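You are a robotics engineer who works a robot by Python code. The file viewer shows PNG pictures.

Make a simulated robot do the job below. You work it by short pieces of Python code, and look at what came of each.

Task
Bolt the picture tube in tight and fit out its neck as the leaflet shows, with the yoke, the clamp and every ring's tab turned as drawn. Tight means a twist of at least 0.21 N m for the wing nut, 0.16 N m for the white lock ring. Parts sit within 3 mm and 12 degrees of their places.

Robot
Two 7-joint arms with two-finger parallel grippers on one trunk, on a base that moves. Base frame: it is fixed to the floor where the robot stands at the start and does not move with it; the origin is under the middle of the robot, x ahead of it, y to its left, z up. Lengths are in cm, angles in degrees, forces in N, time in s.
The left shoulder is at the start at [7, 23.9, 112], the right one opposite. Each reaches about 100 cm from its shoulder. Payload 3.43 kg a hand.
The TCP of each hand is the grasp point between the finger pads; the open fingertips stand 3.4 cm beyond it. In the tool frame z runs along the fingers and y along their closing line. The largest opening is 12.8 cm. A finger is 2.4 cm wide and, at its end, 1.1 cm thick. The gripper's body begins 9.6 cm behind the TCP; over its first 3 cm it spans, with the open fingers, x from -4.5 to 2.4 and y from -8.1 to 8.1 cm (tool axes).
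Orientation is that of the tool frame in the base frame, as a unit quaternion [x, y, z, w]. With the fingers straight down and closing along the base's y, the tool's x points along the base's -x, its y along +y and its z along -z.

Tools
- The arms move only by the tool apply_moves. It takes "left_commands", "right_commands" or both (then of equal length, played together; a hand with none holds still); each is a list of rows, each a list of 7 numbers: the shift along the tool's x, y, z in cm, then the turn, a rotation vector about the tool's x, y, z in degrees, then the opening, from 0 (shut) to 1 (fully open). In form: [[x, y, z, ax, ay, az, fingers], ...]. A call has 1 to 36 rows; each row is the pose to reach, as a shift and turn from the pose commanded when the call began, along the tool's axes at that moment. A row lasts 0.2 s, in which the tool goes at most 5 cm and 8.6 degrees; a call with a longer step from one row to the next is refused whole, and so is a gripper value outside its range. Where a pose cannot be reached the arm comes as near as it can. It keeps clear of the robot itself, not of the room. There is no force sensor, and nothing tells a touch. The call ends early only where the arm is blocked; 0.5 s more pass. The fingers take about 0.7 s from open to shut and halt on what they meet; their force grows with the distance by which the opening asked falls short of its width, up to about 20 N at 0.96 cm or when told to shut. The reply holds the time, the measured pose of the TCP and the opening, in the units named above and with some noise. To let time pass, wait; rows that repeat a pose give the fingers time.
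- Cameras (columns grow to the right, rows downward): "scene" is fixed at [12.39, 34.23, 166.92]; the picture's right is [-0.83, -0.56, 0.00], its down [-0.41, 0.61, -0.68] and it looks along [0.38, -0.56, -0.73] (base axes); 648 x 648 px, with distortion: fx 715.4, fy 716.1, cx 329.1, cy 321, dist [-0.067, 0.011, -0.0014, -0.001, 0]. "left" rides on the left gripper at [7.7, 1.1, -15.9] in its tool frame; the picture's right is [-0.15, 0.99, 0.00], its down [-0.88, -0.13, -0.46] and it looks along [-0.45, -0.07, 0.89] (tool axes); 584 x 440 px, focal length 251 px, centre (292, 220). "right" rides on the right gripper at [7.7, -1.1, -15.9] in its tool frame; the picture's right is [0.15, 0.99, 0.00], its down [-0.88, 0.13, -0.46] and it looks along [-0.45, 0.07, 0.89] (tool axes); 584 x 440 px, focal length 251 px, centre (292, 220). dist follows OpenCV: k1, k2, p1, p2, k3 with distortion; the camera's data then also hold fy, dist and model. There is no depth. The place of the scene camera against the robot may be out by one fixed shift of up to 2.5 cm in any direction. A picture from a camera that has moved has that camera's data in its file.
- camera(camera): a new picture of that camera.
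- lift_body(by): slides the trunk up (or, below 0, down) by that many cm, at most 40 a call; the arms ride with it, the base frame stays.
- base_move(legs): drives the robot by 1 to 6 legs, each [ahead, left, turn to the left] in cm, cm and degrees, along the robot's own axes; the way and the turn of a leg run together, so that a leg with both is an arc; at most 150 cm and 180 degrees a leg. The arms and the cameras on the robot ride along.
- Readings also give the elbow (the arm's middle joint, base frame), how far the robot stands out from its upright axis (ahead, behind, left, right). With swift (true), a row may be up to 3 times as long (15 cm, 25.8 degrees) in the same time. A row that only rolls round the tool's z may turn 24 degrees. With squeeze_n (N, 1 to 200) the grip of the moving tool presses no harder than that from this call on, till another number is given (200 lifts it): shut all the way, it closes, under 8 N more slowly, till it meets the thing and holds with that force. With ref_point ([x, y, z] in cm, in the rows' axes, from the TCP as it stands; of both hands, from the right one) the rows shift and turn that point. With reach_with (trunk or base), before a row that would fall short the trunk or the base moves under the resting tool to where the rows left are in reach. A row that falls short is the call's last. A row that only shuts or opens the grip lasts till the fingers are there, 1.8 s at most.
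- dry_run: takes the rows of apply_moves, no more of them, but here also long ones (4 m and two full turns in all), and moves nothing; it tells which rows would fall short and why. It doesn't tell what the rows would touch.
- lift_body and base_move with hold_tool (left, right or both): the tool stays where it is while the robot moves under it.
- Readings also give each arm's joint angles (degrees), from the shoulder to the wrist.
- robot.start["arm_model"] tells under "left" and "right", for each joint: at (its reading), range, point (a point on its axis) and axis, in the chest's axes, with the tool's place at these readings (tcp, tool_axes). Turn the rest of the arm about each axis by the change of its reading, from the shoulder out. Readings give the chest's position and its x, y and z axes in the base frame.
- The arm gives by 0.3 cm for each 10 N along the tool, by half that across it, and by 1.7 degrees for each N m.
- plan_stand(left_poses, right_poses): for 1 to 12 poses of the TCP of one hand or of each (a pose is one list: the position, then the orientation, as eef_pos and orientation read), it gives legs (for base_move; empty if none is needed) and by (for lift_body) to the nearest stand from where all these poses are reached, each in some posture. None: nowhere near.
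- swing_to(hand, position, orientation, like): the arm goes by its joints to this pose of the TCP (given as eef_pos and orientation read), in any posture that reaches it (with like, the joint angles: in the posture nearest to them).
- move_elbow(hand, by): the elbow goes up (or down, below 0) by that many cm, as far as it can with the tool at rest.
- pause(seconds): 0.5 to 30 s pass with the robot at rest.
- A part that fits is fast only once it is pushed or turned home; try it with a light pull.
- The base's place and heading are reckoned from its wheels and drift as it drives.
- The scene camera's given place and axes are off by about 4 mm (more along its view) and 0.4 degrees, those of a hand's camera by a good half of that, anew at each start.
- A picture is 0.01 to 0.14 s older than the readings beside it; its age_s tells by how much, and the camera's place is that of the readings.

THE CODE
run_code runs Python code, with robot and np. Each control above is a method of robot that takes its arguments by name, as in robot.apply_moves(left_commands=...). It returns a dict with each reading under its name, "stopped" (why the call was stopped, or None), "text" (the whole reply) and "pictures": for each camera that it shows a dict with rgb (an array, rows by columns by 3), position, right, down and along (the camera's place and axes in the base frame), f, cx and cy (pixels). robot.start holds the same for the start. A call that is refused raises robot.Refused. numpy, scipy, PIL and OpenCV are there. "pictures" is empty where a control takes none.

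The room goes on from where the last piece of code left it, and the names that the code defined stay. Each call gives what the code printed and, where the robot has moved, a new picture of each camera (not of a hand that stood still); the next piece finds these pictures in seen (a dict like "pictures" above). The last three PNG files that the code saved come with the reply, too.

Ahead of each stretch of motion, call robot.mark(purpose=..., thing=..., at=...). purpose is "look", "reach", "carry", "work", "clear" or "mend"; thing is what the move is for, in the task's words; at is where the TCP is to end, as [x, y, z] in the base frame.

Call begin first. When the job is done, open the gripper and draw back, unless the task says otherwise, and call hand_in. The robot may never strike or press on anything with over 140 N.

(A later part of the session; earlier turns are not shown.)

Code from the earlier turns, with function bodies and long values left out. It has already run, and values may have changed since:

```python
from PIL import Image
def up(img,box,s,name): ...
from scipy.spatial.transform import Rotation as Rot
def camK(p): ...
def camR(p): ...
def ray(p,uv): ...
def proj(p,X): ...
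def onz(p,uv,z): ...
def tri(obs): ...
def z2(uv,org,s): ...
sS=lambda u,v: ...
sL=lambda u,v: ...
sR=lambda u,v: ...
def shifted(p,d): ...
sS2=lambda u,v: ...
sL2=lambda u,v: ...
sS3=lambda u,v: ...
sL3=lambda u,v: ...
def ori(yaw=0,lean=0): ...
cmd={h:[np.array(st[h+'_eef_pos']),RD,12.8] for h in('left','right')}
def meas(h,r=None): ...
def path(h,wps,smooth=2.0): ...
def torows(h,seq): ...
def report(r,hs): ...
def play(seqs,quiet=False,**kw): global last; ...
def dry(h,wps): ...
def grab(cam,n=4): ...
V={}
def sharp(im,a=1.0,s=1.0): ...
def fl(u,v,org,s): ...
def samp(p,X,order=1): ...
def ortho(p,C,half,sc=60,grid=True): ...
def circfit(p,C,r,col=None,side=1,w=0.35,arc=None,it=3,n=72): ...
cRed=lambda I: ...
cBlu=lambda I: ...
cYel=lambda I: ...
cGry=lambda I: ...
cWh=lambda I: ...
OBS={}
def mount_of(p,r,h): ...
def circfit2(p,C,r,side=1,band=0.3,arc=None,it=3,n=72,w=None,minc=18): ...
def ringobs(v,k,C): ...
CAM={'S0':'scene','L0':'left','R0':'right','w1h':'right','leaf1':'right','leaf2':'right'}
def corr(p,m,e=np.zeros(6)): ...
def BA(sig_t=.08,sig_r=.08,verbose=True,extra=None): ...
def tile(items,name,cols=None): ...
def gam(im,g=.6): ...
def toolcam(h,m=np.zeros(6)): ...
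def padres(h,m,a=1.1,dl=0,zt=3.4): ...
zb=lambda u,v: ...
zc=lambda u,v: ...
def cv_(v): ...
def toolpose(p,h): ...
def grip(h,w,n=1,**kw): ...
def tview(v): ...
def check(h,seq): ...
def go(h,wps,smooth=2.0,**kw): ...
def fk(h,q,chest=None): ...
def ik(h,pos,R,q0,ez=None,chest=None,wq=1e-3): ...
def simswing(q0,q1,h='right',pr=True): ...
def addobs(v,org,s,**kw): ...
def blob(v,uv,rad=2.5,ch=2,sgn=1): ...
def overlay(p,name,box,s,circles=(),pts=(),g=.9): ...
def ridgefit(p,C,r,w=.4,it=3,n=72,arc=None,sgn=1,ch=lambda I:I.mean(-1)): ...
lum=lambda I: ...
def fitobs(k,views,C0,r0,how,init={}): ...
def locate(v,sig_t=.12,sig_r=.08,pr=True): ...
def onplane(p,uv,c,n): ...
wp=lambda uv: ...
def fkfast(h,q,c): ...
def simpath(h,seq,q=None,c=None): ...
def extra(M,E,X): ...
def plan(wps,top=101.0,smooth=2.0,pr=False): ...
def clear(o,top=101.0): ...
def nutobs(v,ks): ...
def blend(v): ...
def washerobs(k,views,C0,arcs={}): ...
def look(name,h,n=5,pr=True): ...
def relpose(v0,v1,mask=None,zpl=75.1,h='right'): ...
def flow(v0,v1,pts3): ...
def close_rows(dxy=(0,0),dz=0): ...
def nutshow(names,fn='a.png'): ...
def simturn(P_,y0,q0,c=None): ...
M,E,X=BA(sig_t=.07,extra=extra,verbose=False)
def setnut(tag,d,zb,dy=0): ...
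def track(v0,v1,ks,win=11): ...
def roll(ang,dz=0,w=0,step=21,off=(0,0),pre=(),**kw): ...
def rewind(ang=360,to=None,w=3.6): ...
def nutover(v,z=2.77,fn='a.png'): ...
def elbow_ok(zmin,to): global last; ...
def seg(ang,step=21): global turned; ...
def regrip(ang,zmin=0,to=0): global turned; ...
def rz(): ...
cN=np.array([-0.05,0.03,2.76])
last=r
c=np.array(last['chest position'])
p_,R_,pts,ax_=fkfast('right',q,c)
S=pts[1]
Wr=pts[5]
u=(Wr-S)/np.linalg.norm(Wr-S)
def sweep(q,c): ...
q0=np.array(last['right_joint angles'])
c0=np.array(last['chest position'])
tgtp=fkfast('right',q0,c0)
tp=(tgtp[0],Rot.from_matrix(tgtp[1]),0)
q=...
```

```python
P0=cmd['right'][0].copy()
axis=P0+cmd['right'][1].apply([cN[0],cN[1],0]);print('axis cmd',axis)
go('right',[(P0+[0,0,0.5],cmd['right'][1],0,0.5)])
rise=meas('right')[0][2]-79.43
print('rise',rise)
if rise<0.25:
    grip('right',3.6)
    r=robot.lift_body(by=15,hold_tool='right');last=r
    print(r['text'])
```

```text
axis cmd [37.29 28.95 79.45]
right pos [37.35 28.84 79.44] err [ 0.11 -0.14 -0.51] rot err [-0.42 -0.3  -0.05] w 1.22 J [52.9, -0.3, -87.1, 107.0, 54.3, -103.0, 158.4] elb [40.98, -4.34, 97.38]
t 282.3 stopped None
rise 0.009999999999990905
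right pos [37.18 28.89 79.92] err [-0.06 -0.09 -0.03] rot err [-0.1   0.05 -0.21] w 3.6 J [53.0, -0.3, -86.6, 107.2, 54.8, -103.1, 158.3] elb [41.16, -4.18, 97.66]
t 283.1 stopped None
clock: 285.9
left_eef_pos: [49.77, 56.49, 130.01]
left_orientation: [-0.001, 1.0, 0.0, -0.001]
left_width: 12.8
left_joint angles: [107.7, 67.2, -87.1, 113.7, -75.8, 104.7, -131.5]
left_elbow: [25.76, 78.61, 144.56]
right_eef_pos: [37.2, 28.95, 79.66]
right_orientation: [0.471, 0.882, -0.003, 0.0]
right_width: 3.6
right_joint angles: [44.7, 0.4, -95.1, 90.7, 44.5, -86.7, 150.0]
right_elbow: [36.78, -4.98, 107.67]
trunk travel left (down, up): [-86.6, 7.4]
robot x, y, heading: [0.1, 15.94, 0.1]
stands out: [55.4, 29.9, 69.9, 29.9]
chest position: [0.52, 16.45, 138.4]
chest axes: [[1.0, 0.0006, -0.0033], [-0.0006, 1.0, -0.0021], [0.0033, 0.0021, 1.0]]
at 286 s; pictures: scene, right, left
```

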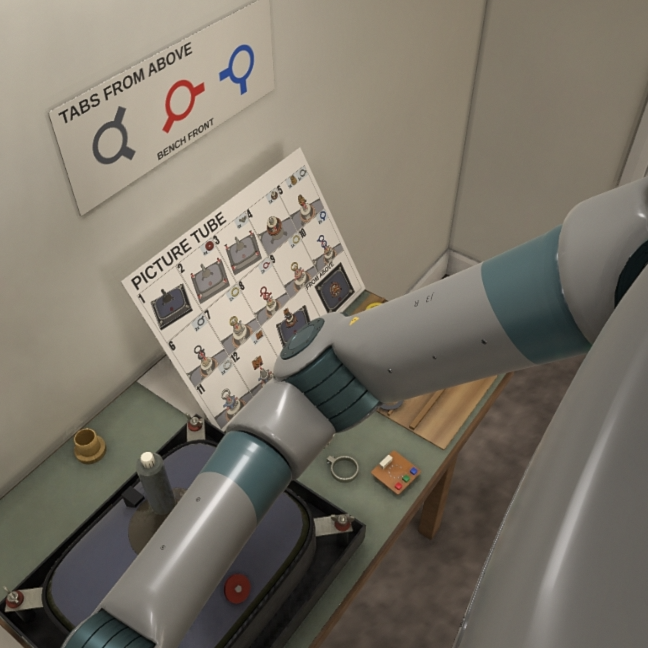

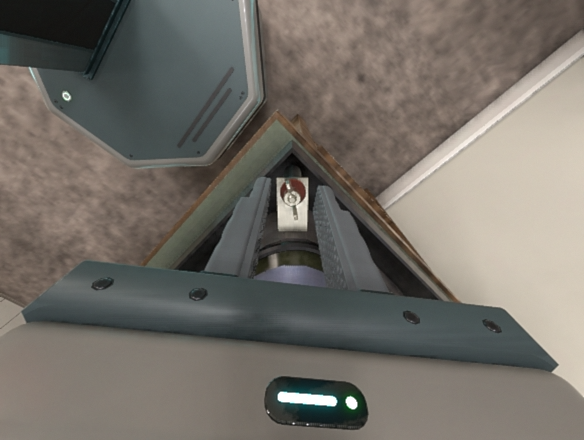

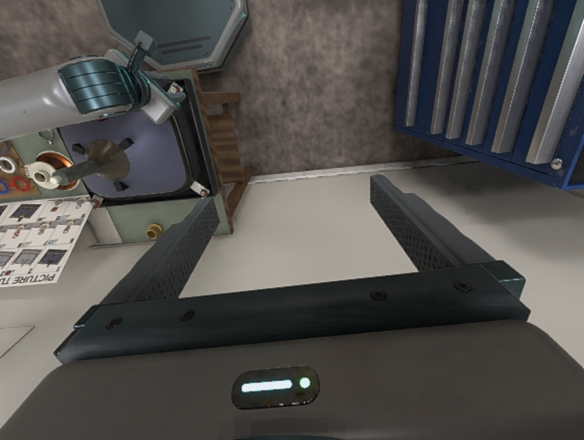

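```python
cmd['left'][0]=cmd['left'][0]+[0,0,15]
t,Q=meas('right');print(t,cmd['right'][0],(Q*cmd['right'][1].inv()).as_rotvec(degrees=True))
cmd['right'][0]=np.array([37.24,28.98,79.72])
def nowclear(top=101.0):
    q=np.array(last['right_joint angles']);c=np.array(last['chest position']);p_,R_,pts,ax_=fkfast('right',q,c)
    print('clear',clear((q,pts,p_,R_),top).round(1),'elb',last['right_elbow'],'chest z',c[2])
robot.mark(purpose='work',thing='wing nut',at=[37.25,29.0,79.2])
rewind(338,to=(37.29,28.95,79.6))
nowclear()
look('NLr','right',3)
nutover('NLr',z=2.77)
```

```text
[37.2  28.95 79.66] [37.24 28.98 79.95] [-0.3   0.16 -0.21]
rewind 338 pos [37.22 28.93 79.66] err [-0.07 -0.02  0.06] w 3.6 J3,7 -131.5 -165.7 elb z 124.11 None
clear [ 9.2  9.4 14.3] elb [45.69, 3.79, 124.11] chest z 138.29
NLr tool [37.22 28.88 79.66] -cmd [-0.07 -0.07  0.06] rot-cmd [-0.22 -0.07  0.18] w 3.6
at 290 s; pictures: scene, right, a.png
```

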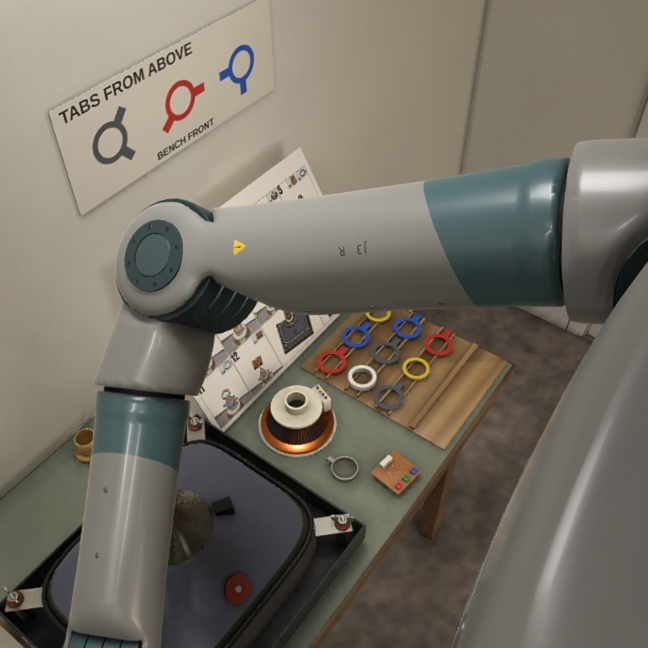

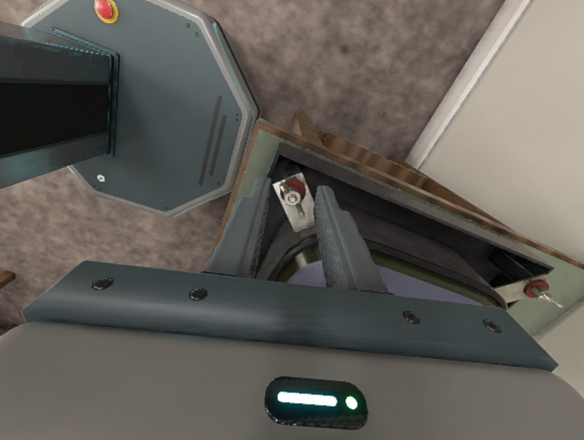

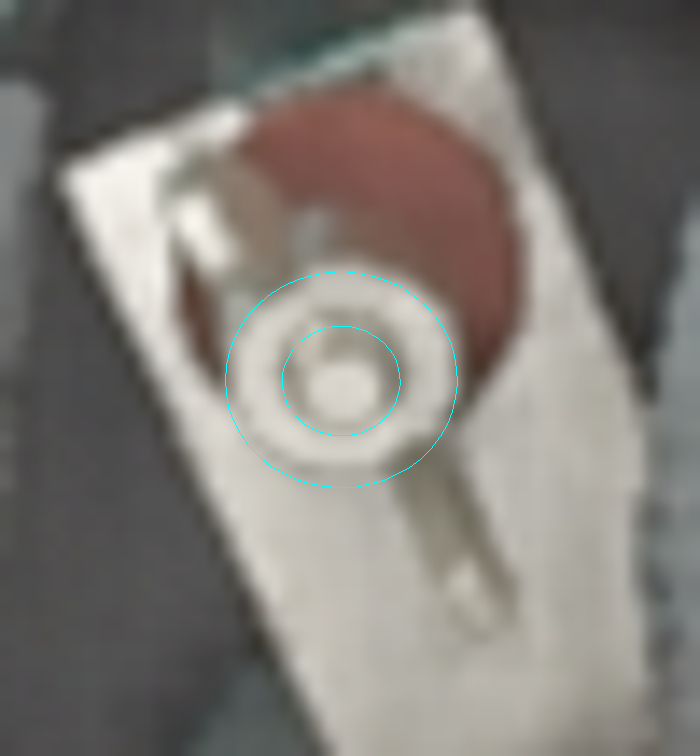

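```python
play({'right':close_rows(dz=0.17)},quiet=True)
turned=360
print('closed',last['right_width'])
for i in range(3):
    s=seg(336);nowclear()
    if s: break
    s=regrip(336);nowclear()
    if s or last['chest position'][2]<135: break
    print('turned',turned)
print('turned',turned)
```

```text
closed 1.2
roll 336 pos [37.14 28.93 79.6 ] err [-0.15 -0.02  0.26] rot err [-0.05  0.15 -0.  ] w 1.2 J3,7 -59.5 115.9 elb z 98.18 None
clear [16.2 14.  16.1] elb [20.74, -0.48, 98.18] chest z 138.53
rewind 336 pos [37.25 28.84 79.37] err [-0.04 -0.11  0.03] w 3.6 J3,7 -130.2 -166.4 elb z 123.21 None
closed 1.2
clear [ 8.7  9.  14.4] elb [45.65, 2.92, 123.21] chest z 138.58
turned 720
roll 336 pos [37.1  28.84 79.35] err [-0.19 -0.11  0.11] rot err [ 0.    0.   -0.41] w 1.2 J3,7 -60.2 116.9 elb z 98.46 None
clear [15.8 13.8 16.1] elb [21.02, -0.67, 98.46] chest z 138.52
rewind 336 pos [37.15 28.89 79.3 ] err [-0.14 -0.06  0.06] w 3.6 J3,7 -130.8 -166.6 elb z 123.62 None
closed 1.22
clear [ 8.8  9.1 14.5] elb [45.64, 3.17, 123.23] chest z 138.55
turned 1080
roll 336 pos [37.21 28.9  79.23] err [-0.08 -0.05  0.08] rot err [ 0.05  0.1  -0.  ] w 1.22 J3,7 -58.5 114.6 elb z 98.37 None
clear [16.5 14.2 16.2] elb [19.85, -0.31, 98.37] chest z 138.56
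rewind 336 pos [37.16 28.93 79.3 ] err [-0.13 -0.02  0.15] w 3.62 J3,7 -130.0 -166.9 elb z 122.93 None
closed 1.19
clear [ 8.4  8.7 14.3] elb [45.71, 2.8, 122.93] chest z 138.55
turned 1440
turned 1440
at 317 s; pictures: scene, right
```

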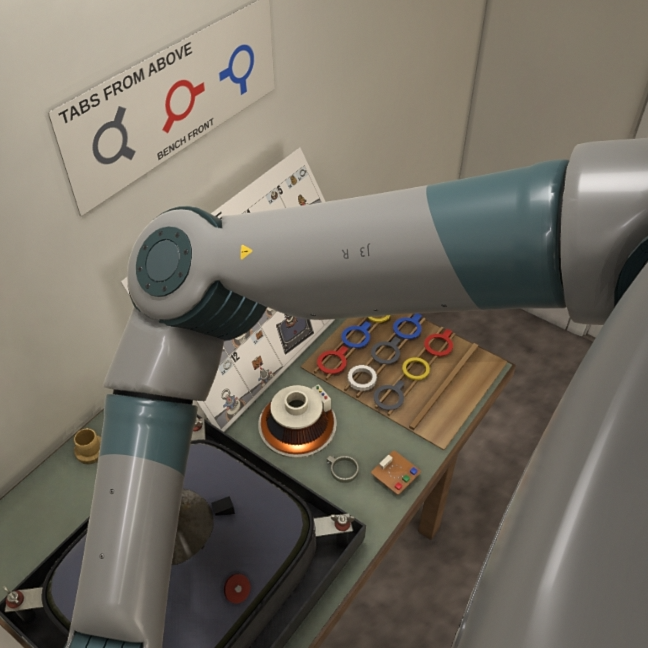

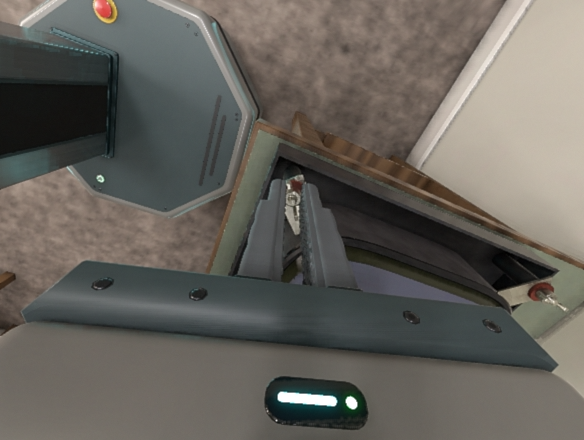

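```python
def lagz():
    t,Q=meas('right');return (Q*cmd['right'][1].inv()).as_rotvec(degrees=True)[2]
s=seg(50,step=14)
k=0
while not s and lagz()<0.85 and k<3:
    s=seg(13,step=7);k+=1
print(turned);nowclear()
look('NLt','right',3)
nutover('NLt')
```

```text
roll 50 pos [37.21 28.94 79.3 ] err [-0.08 -0.01  0.16] rot err [-0.21 -0.1   0.72] w 1.25 J3,7 -122.1 -122.0 elb z 119.42 None
roll 13 pos [37.21 28.94 79.3 ] err [-0.08 -0.01  0.17] rot err [-0.22 -0.08  0.99] w 1.26 J3,7 -120.6 -110.2 elb z 118.59 None
1503
clear [ 5.7  6.5 12.6] elb [44.34, -0.47, 118.59] chest z 138.37
NLt tool [37.14 28.91 79.33] -cmd [-0.15 -0.04  0.19] rot-cmd [-0.24 -0.08  1.04] w 1.26
at 319 s; pictures: scene, right, a.png
```

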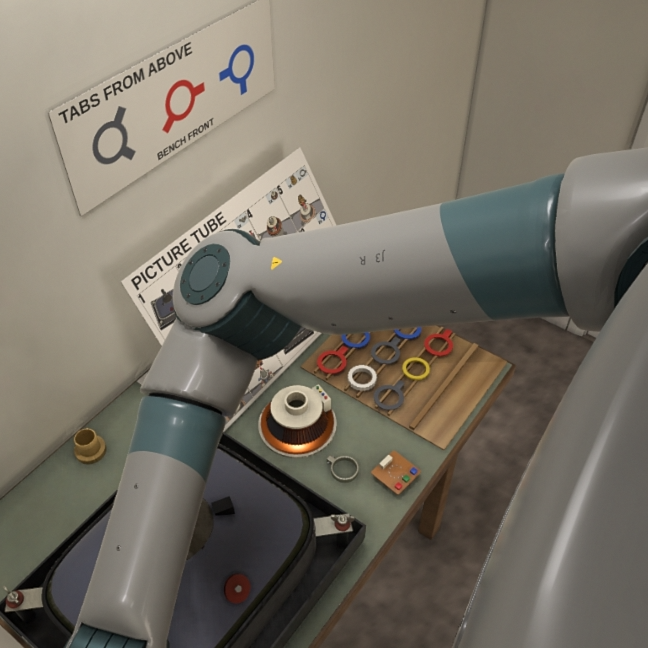

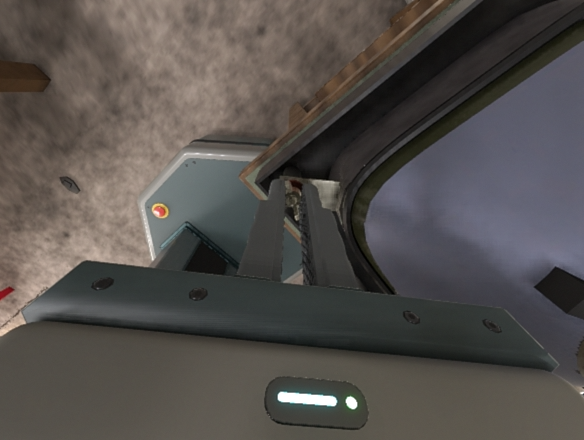

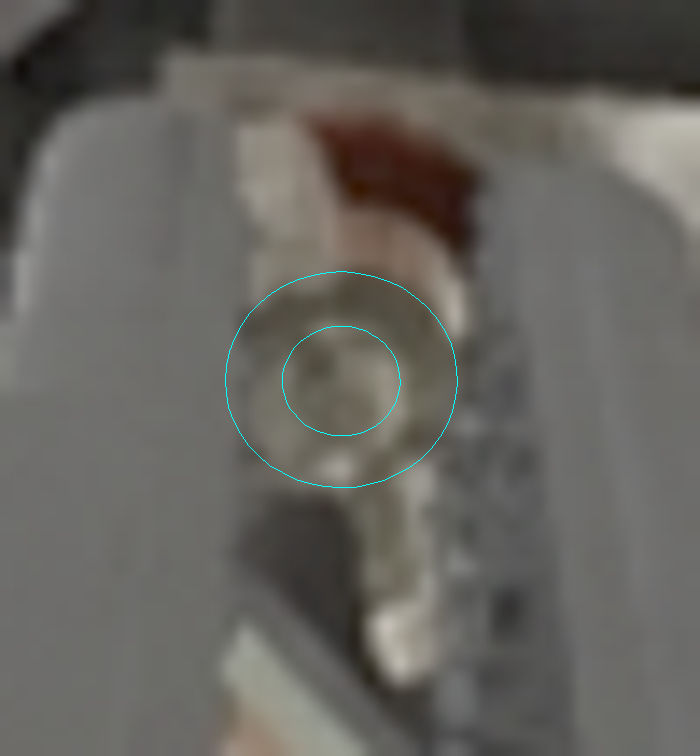

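```python
print(list(V.keys()))
tile([(V['NLt']['rgb'],(0,150,130,320),5)],'a.png')
```

```text
['leaf1', 'leaf2', 'w1h', 'S0', 'L0', 'R0', 'L0b', 'S1', 'w1g', 'w1c', 'NRs', 'mid1', 'S2', 'L1', 'mid2', 'NRh', 'NRl', 'NRd', 'w2g', 'S3', 'FRh', 'FRl', 'FRd', 'S4', 'park1', 'S5', 'B1', 'S6', 'L2', 'w3g', 'FLh', 'FLl', 'FLd', 'w4g', 'S7', 'NLh', 'NLl', 'NLd', 'n4g', 'L3', 'n4c', 'NRn', 'NRn1', 'NRn2', 'NRn3', 'NRn4', 'NRn5', 'NRn6', 'S8', 'NRn7', 'NRo1', 'NRc2', 'NRt2a', 'NRt2b', 'NRt2c', 'NRo2', 'NRt3', 'NRo3', 'NRt4', 'NRo4', 'NRt5', 'NRend', 'n3g', 'S9', 'n3c', 'FLn', 'FLn1', 'FLn2', 'FLn3', 'FLn4', 'FLt1', 'FLp', 'FLo1', 'FLt2', 'FLo2', 'FLc3', 'FLt5', 'FLend', 'n2g', 'S10', 'n2c', 'FRn', 'FRn2', 'FRn3', 'FRn4', 'FRp', 'FRt', 'n1h', 'n1g', 'NLh2', 'NLn', 'NLn2', 'NLn3', 'NLn4', 's_nl', 'NLr', 'NLt']
at 319 s; pictures: a.png
```

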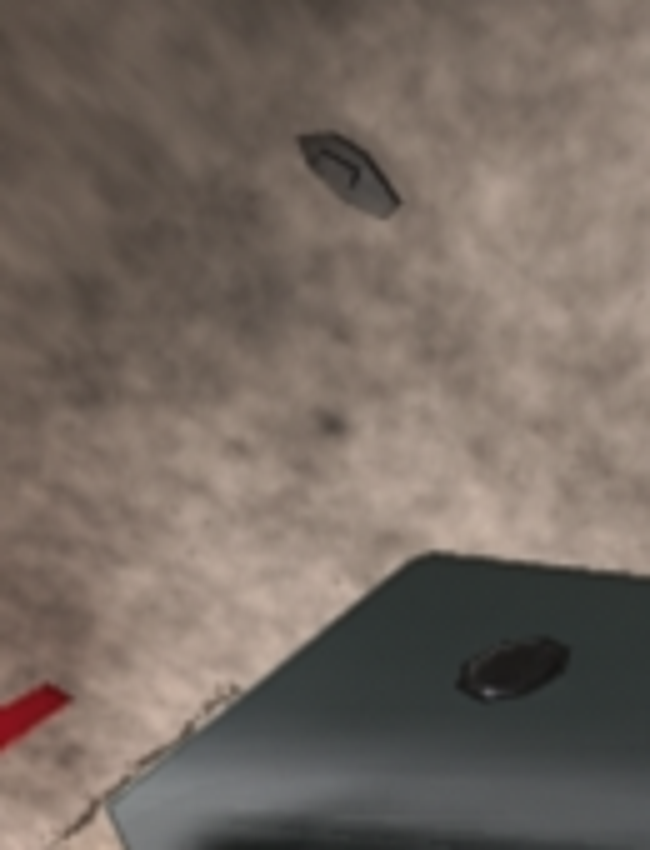

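```python
tile([(V['leaf1']['rgb'],(0,0,584,440),2)],'a.png')
tile([(V['leaf2']['rgb'],(0,0,584,440),2)],'b.png')
tile([(V[n]['rgb'],(0,0,584,440),1) for n in ['FRh','FRl','park1','B1','FRt','FRn']],'c.png',3)
```

```text
at 319 s; pictures: a.png, b.png, c.png
```

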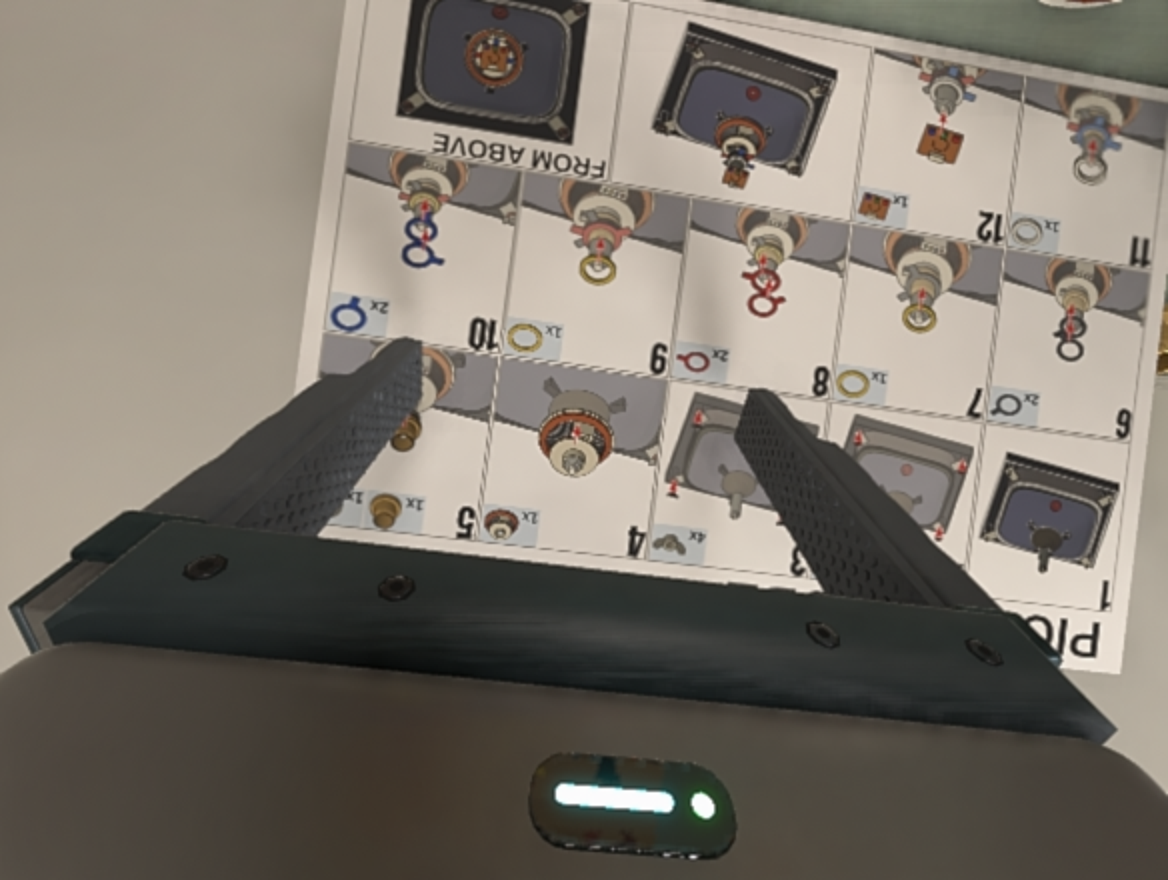

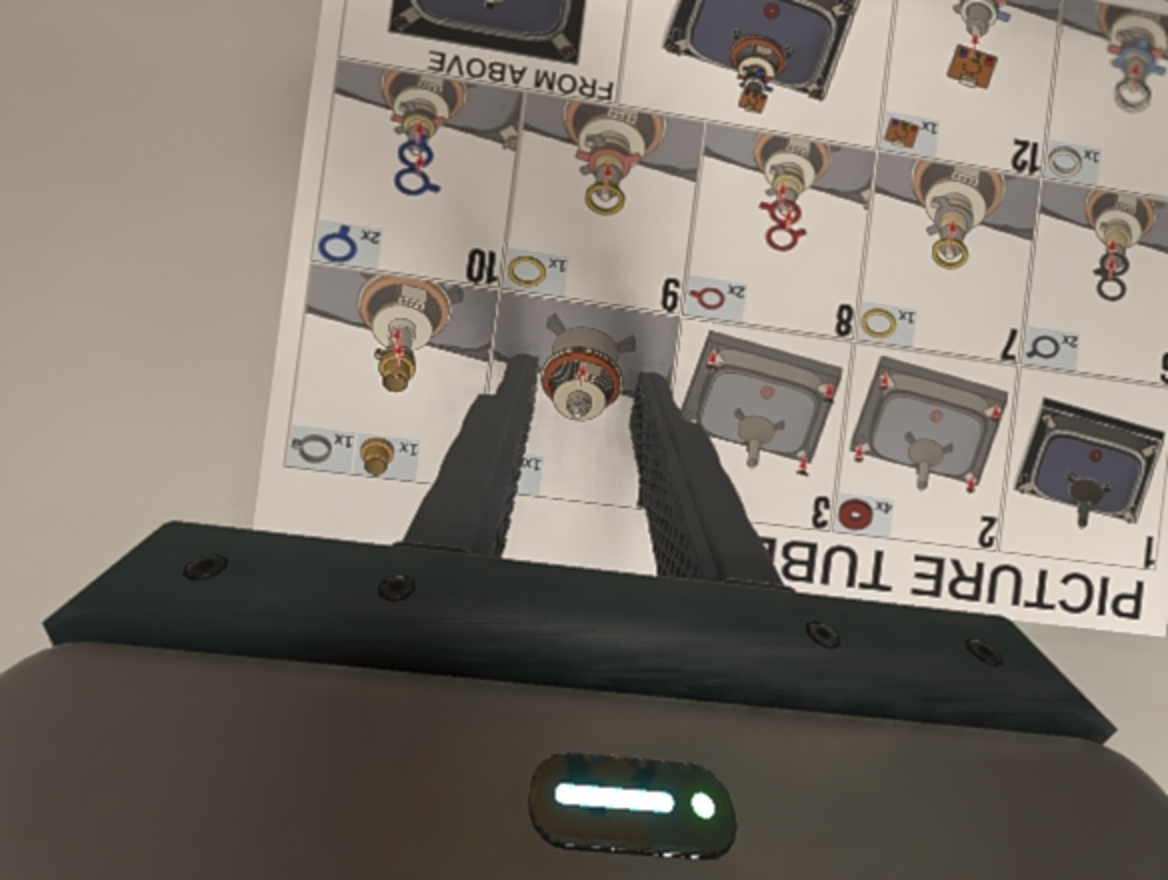

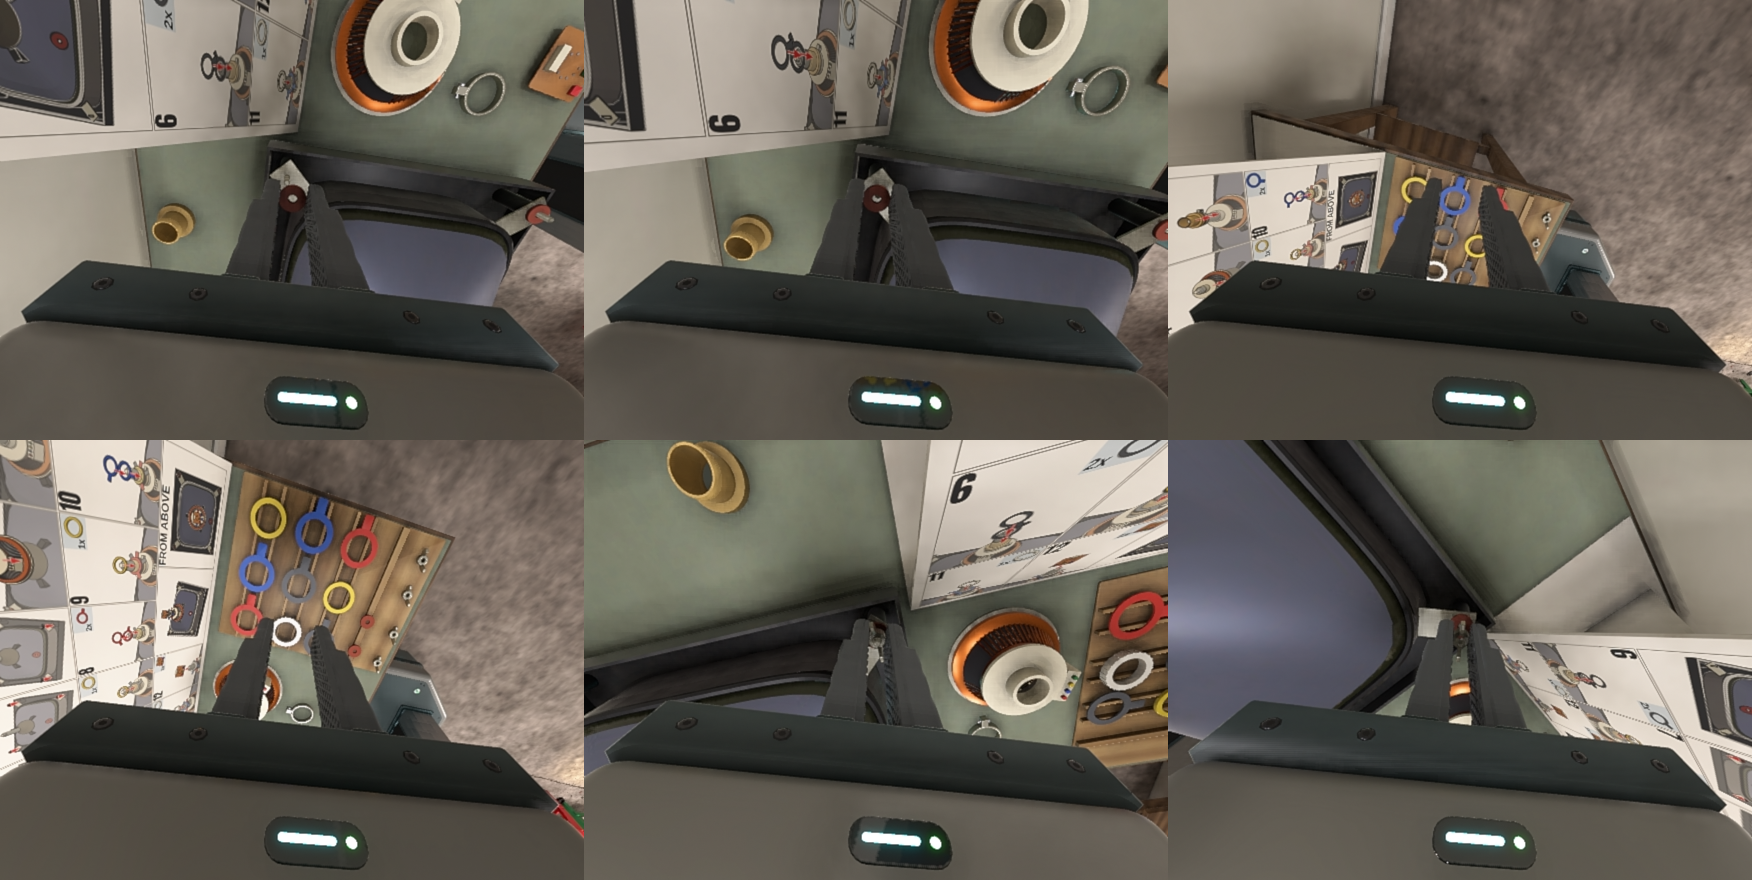

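```python
ty=np.radians(-2.4)
ex=np.array([np.cos(ty),np.sin(ty),0]);ey=np.array([-np.sin(ty),np.cos(ty),0])
LU=-ey;LV=ex*np.sin(np.radians(30))+np.array([0,0,np.cos(np.radians(30))]);LN=np.cross(LU,LV)
L0=np.array([62.3,-10.2,68.1])
def rect(v,u0,u1,v0,v1,sc=25,L=None):
    L=L0 if L is None else L
    gu=np.arange(u0,u1,1/sc);gv=np.arange(v1,v0,-1/sc)
    P=L+gu[None,:,None]*LU+gv[:,None,None]*LV
    p=cv_(v);im=np.clip(samp(p,P,3),0,255).astype(np.uint8)
    uv=proj(p,P.reshape(-1,3)).reshape(P.shape[:2]+(2,));H,W=p['rgb'].shape[:2]
    bad=(uv[...,0]<0)|(uv[...,0]>W)|(uv[...,1]<0)|(uv[...,1]>H)|(((P-p['position'])@p['along'])<0);im[bad]=0
    return im
ims=[rect(v,-1,44,-1,32,14) for v in ['leaf1','leaf2','FRl','park1','B1','FRt']]
Image.fromarray(np.vstack([np.hstack(ims[:3]),np.hstack(ims[3:])])).save('a.png')
```

```text
at 319 s; pictures: a.png
```

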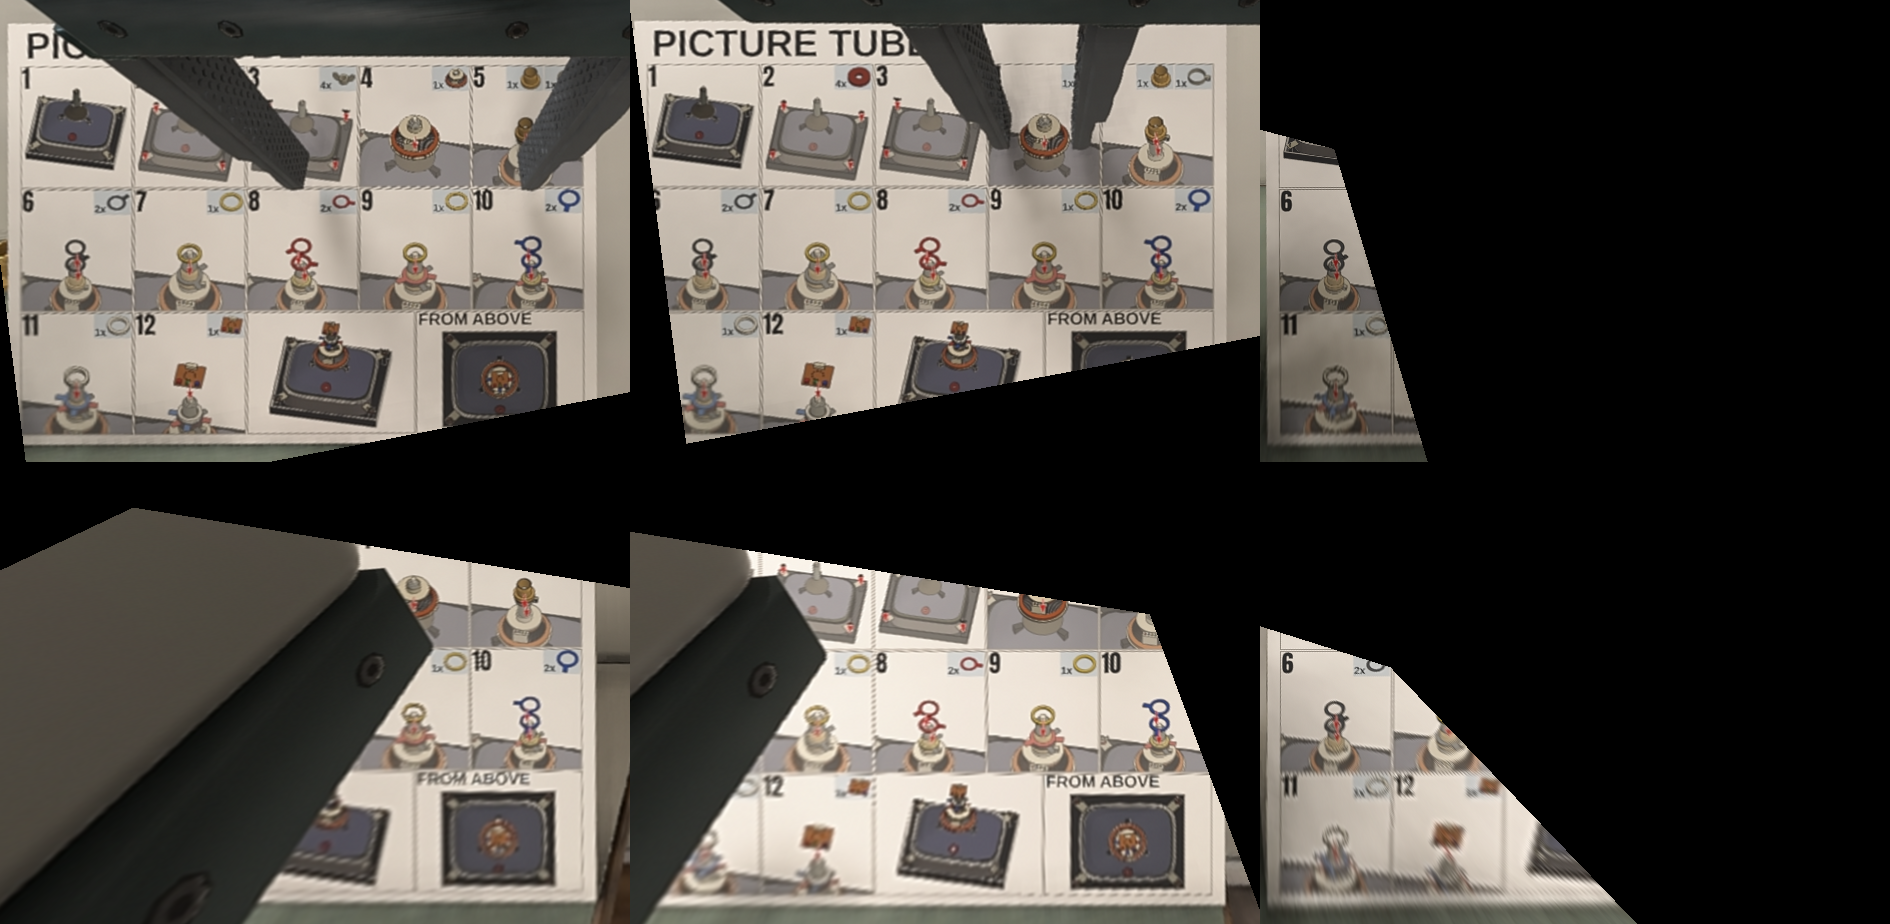

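```python
def big(im): return sharp(im,.8,4)
a=[rect('leaf2',32.5,41,18.5,27.5,70),rect('park1',32.5,41,18.5,27.5,70)]
Image.fromarray(big(np.hstack(a))).save('a.png')
b=[rect('FRl',1.8,6.8,9.6,15.6,90),rect('FRh',1.8,6.8,9.6,15.6,90),rect('leaf2',10,15,9.6,15.6,90),rect('leaf2',26,31,9.6,15.6,90)]
Image.fromarray(big(np.hstack(b))).save('b.png')
c=[rect('leaf1',31.5,38,1.5,8,80),rect('B1',31.5,38,1.5,8,80),rect('leaf1',19.5,26,3.2,9.7,80)]
Image.fromarray(big(np.hstack([x[:520,:520] for x in c]))).save('c.png')
```

```text
at 319 s; pictures: a.png, b.png, c.png
```

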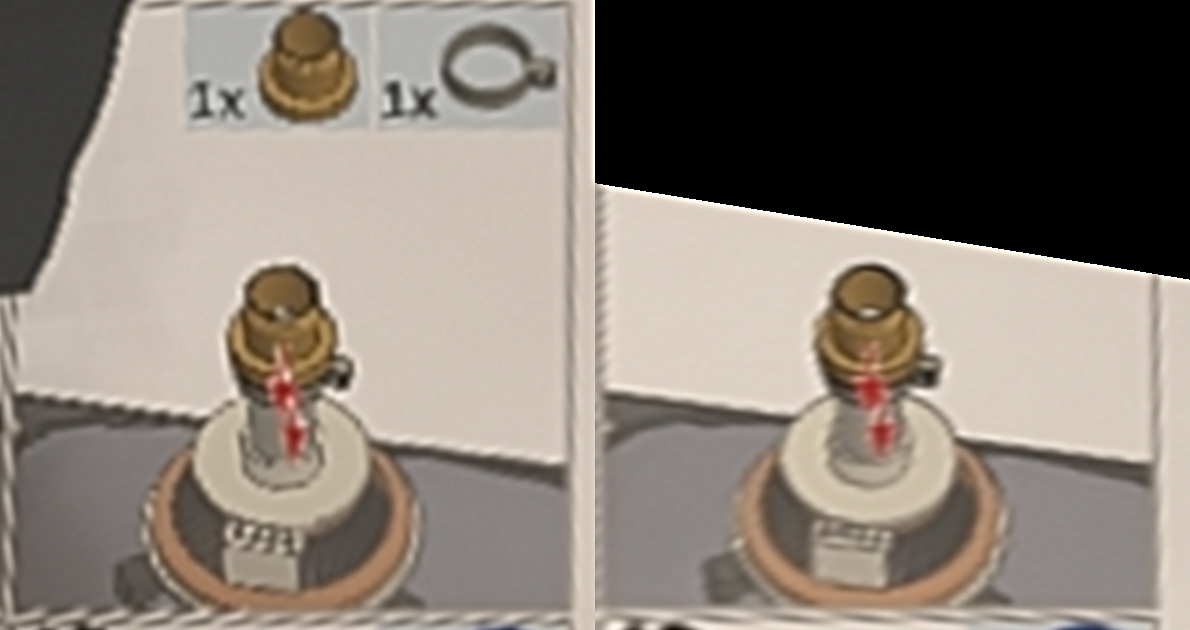

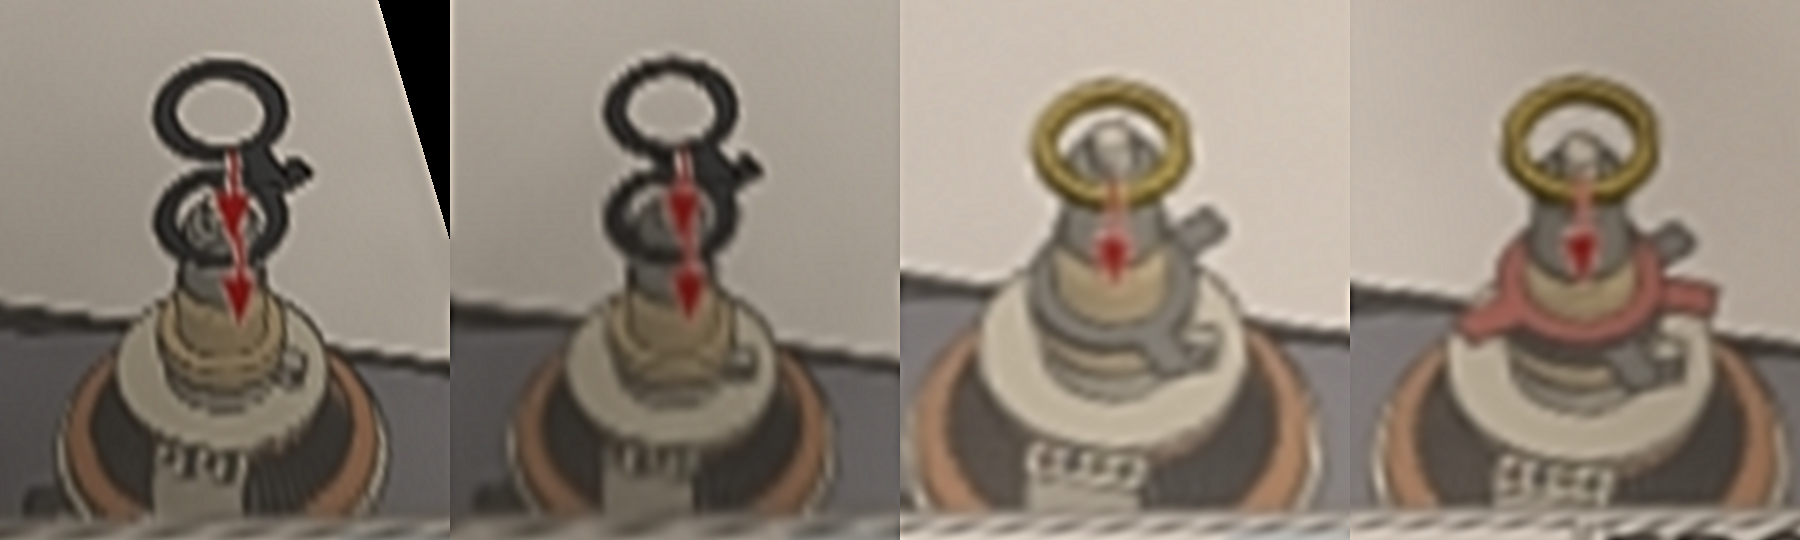

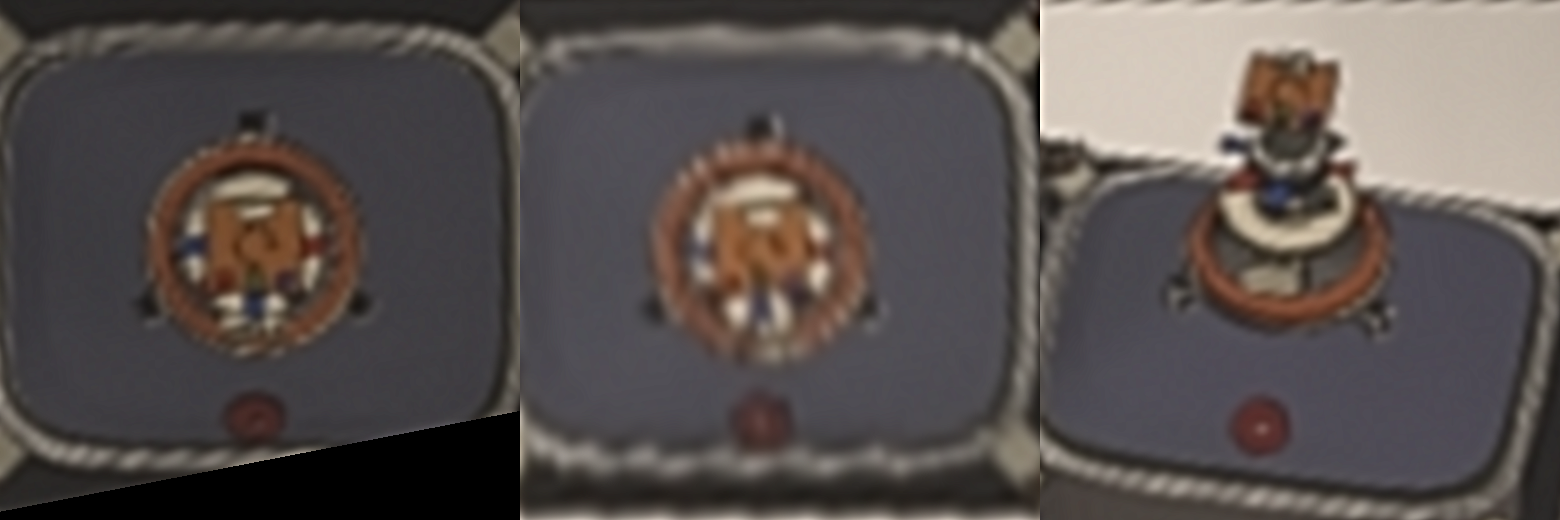

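```python
print([ (v,k) for v,k in OBS if k in('ycol','clamp','btop','ntop')])
def vis(P,views=None,m=20):
    out=[]
    for v in (views or V):
        if v not in CAM: continue
        try:p=cv_(v)
        except: continue
        u=proj(p,P);H,W=p['rgb'].shape[:2]
        if (P-p['position'])@p['along']>0 and m<u[0]<W-m and m<u[1]<(H-m if CAM[v]=='scene' else 262+u[0]*.0): out.append((v,round(float(np.linalg.norm(P-p['position']))),tuple(u.round().astype(int).tolist())))
    return out
print(vis(X['ycol']))
print(vis(X['ntop']))
```

```text
[('S0', 'clamp'), ('NRh', 'clamp'), ('NRl', 'clamp'), ('FRh', 'clamp'), ('L0', 'clamp'), ('R0', 'clamp'), ('S0', 'ycol'), ('NRh', 'ycol'), ('NRl', 'ycol'), ('FRh', 'ycol'), ('L0', 'ycol'), ('S0', 'btop'), ('FRh', 'btop'), ('L0', 'btop'), ('FRl', 'clamp'), ('FRl', 'btop'), ('B1', 'clamp'), ('L2', 'btop'), ('L0', 'ntop'), ('S0', 'ntop'), ('FLn', 'btop'), ('FLn1', 'btop'), ('FLn2', 'btop')]
[('S0', 113, (296, 399)), ('L0', 64, (223, 148)), ('R0', 71, (397, 226)), ('S1', 113, (296, 399)), ('NRs', 113, (296, 399)), ('S2', 113, (296, 399)), ('L1', 75, (233, 140)), ('mid2', 36, (235, 249)), ('NRh', 34, (69, 172)), ('NRl', 31, (31, 180)), ('S3', 113, (296, 399)), ('FRh', 28, (420, 38)), ('FRl', 24, (457, 22)), ('S4', 113, (296, 399)), ('S5', 113, (296, 399)), ('S6', 113, (296, 399)), ('S7', 113, (296, 399)), ('S8', 113, (296, 399)), ('NRt2b', 32, (57, 241)), ('S9', 113, (296, 399)), ('S10', 113, (296, 399)), ('FRt', 28, (449, 252)), ('s_nl', 113, (296, 399))]
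[('S0', 78, (146, 456)), ('L0', 37, (394, 129)), ('S1', 78, (146, 456)), ('NRs', 78, (146, 456)), ('S2', 78, (146, 456)), ('L1', 48, (369, 120)), ('S3', 78, (146, 456)), ('S4', 78, (146, 456)), ('S5', 78, (146, 456)), ('S6', 78, (146, 456)), ('S7', 78, (146, 456)), ('S8', 78, (146, 456)), ('S9', 78, (146, 456)), ('S10', 78, (146, 456)), ('s_nl', 78, (146, 456))]
at 319 s; pictures: none, as the robot has not moved
```

```python
addobs('FRt',(340,170),6,pg=(905,404),py=(882,446),pb=(861,486),pr=(838,522),tb1=(945,370),tb2=(853,546))
yc=X['ycol']
ims=[]
for v,s in [('FRt',5),('FRh',5),('NRh',5),('mid2',7),('S5',9),('NRt2b',5)]:
    p=cv_(v);u=proj(p,yc-[0,0,2.5]);h=300/s
    ims.append(overlay(p,None,(max(u[0]-h,0),max(u[1]-h,0),max(u[0]-h,0)+2*h,max(u[1]-h,0)+2*h),s,[(yc,1.49,'red'),(yc,1.8,'red'),(yc-[0,0,1.6],1.8,'cyan'),(yc-[0,0,1.6],4.0,'cyan'),([yc[0],yc[1],68.3],6.4,'lime')]).resize((600,600)))
T=Image.new('RGB',(1800,1200))
for i,m in enumerate(ims):T.paste(m,(600*(i%3),600*(i//3)))
T.save('a.png')
```

```text
at 319 s; pictures: a.png
```

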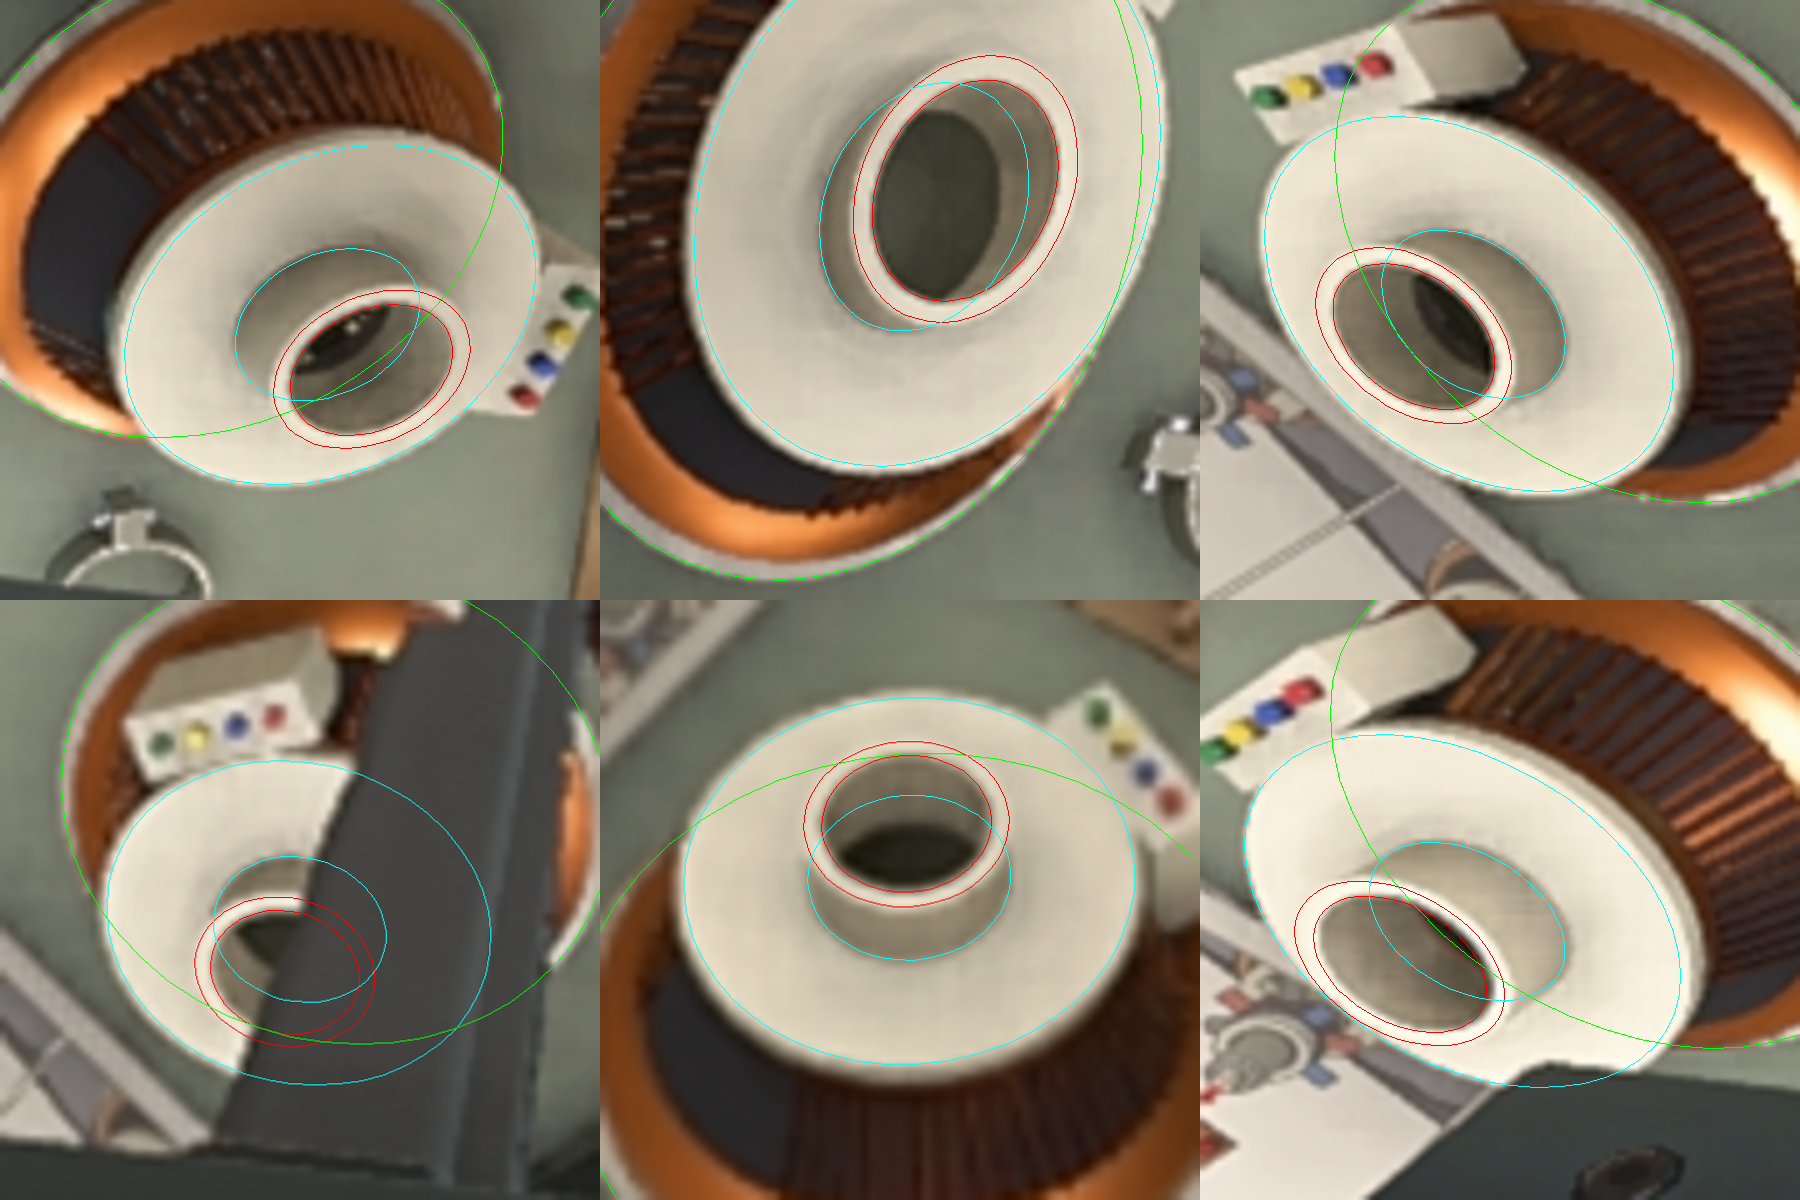

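```python
def tileobs(v,s,cen,off,**kw):
    p=cv_(v);u=proj(p,cen);h=300/s
    x0,y0=int(max(u[0]-h,0)),int(max(u[1]-h,0));x1,y1=int(max(u[0]-h,0)+2*h),int(max(u[1]-h,0)+2*h)
    for k,(a,b) in kw.items(): OBS[v,k]=np.array([x0+(a-off[0]+.5)*(x1-x0)/600-.5,y0+(b-off[1]+.5)*(y1-y0)/600-.5])
cen=yc-[0,0,2.5]
tileobs('NRh',5,cen,(1200,0),pg=(1270,97),py=(1303,87),pb=(1339,75),pr=(1376,64))
tileobs('mid2',7,cen,(0,600),pg=(161,743),py=(198,735),pb=(236,725),pr=(274,716))
tileobs('S5',9,cen,(600,600),pg=(1098,711),py=(1122,741),pb=(1145,772),pr=(1170,802))
for k in ['pg','py','pb','pr']:
    X[k],e=tri([(cv_(v),OBS[v,k]) for v in ['FRt','NRh','mid2','S5']]);print(k,X[k],e)
m=np.mean([X[k] for k in ['pg','py','pb','pr']],0)-yc;d=X['pg']-X['pr']
print(m,np.degrees(np.arctan2(m[1],m[0])),np.degrees(np.arctan2(d[1],d[0]))-90)
for k in ['tb1','tb2']: del OBS['FRt',k]
# anode cap and neck
look('S11','scene',6)
p=cv_('S5')
print(X['ntop'])
ims=[]
for v,s in [('S5',5),('L0',4),('L1',5)]:
    p=cv_(v);u=proj(p,X['ntop']-[0,0,7]);h=400/s
    nt=X['ntop']
    ims.append(overlay(p,None,(max(u[0]-h,0),max(u[1]-h,0),max(u[0]-h,0)+2*h,max(u[1]-h,0)+2*h),s,[(nt,.75,'red'),(nt-[0,0,1.4],1.45,'red'),(nt-[0,0,11],1.45,'cyan')]).resize((640,640)))
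T=Image.new('RGB',(1920,640))
for i,m in enumerate(ims):T.paste(m,(640*i,0))
T.save('a.png')
```

```text
pg [ 52.88 -23.79  73.06] [array([0. , 0.1]), array([-0.2, -0.1]), array([-0.3,  0.1]), array([0. , 0.3])]
py [ 52.14 -23.48  73.09] [array([0.2, 0.1]), array([ 0.1, -0.1]), array([-0.2,  0.1]), array([0. , 0.1])]
pb [ 51.39 -23.17  73.08] [array([-0. , -0.1]), array([0.2, 0.1]), array([-0.1,  0.2]), array([0.2, 0. ])]
pr [ 50.67 -22.87  73.05] [array([0.1, 0. ]), array([0.1, 0.1]), array([-0.2,  0.1]), array([0.1, 0.1])]
[-1.8  -4.45 -1.66] -111.95375693723375 -112.62495782298427
[ 50.24  11.3  101.02]
at 319 s; pictures: a.png
```

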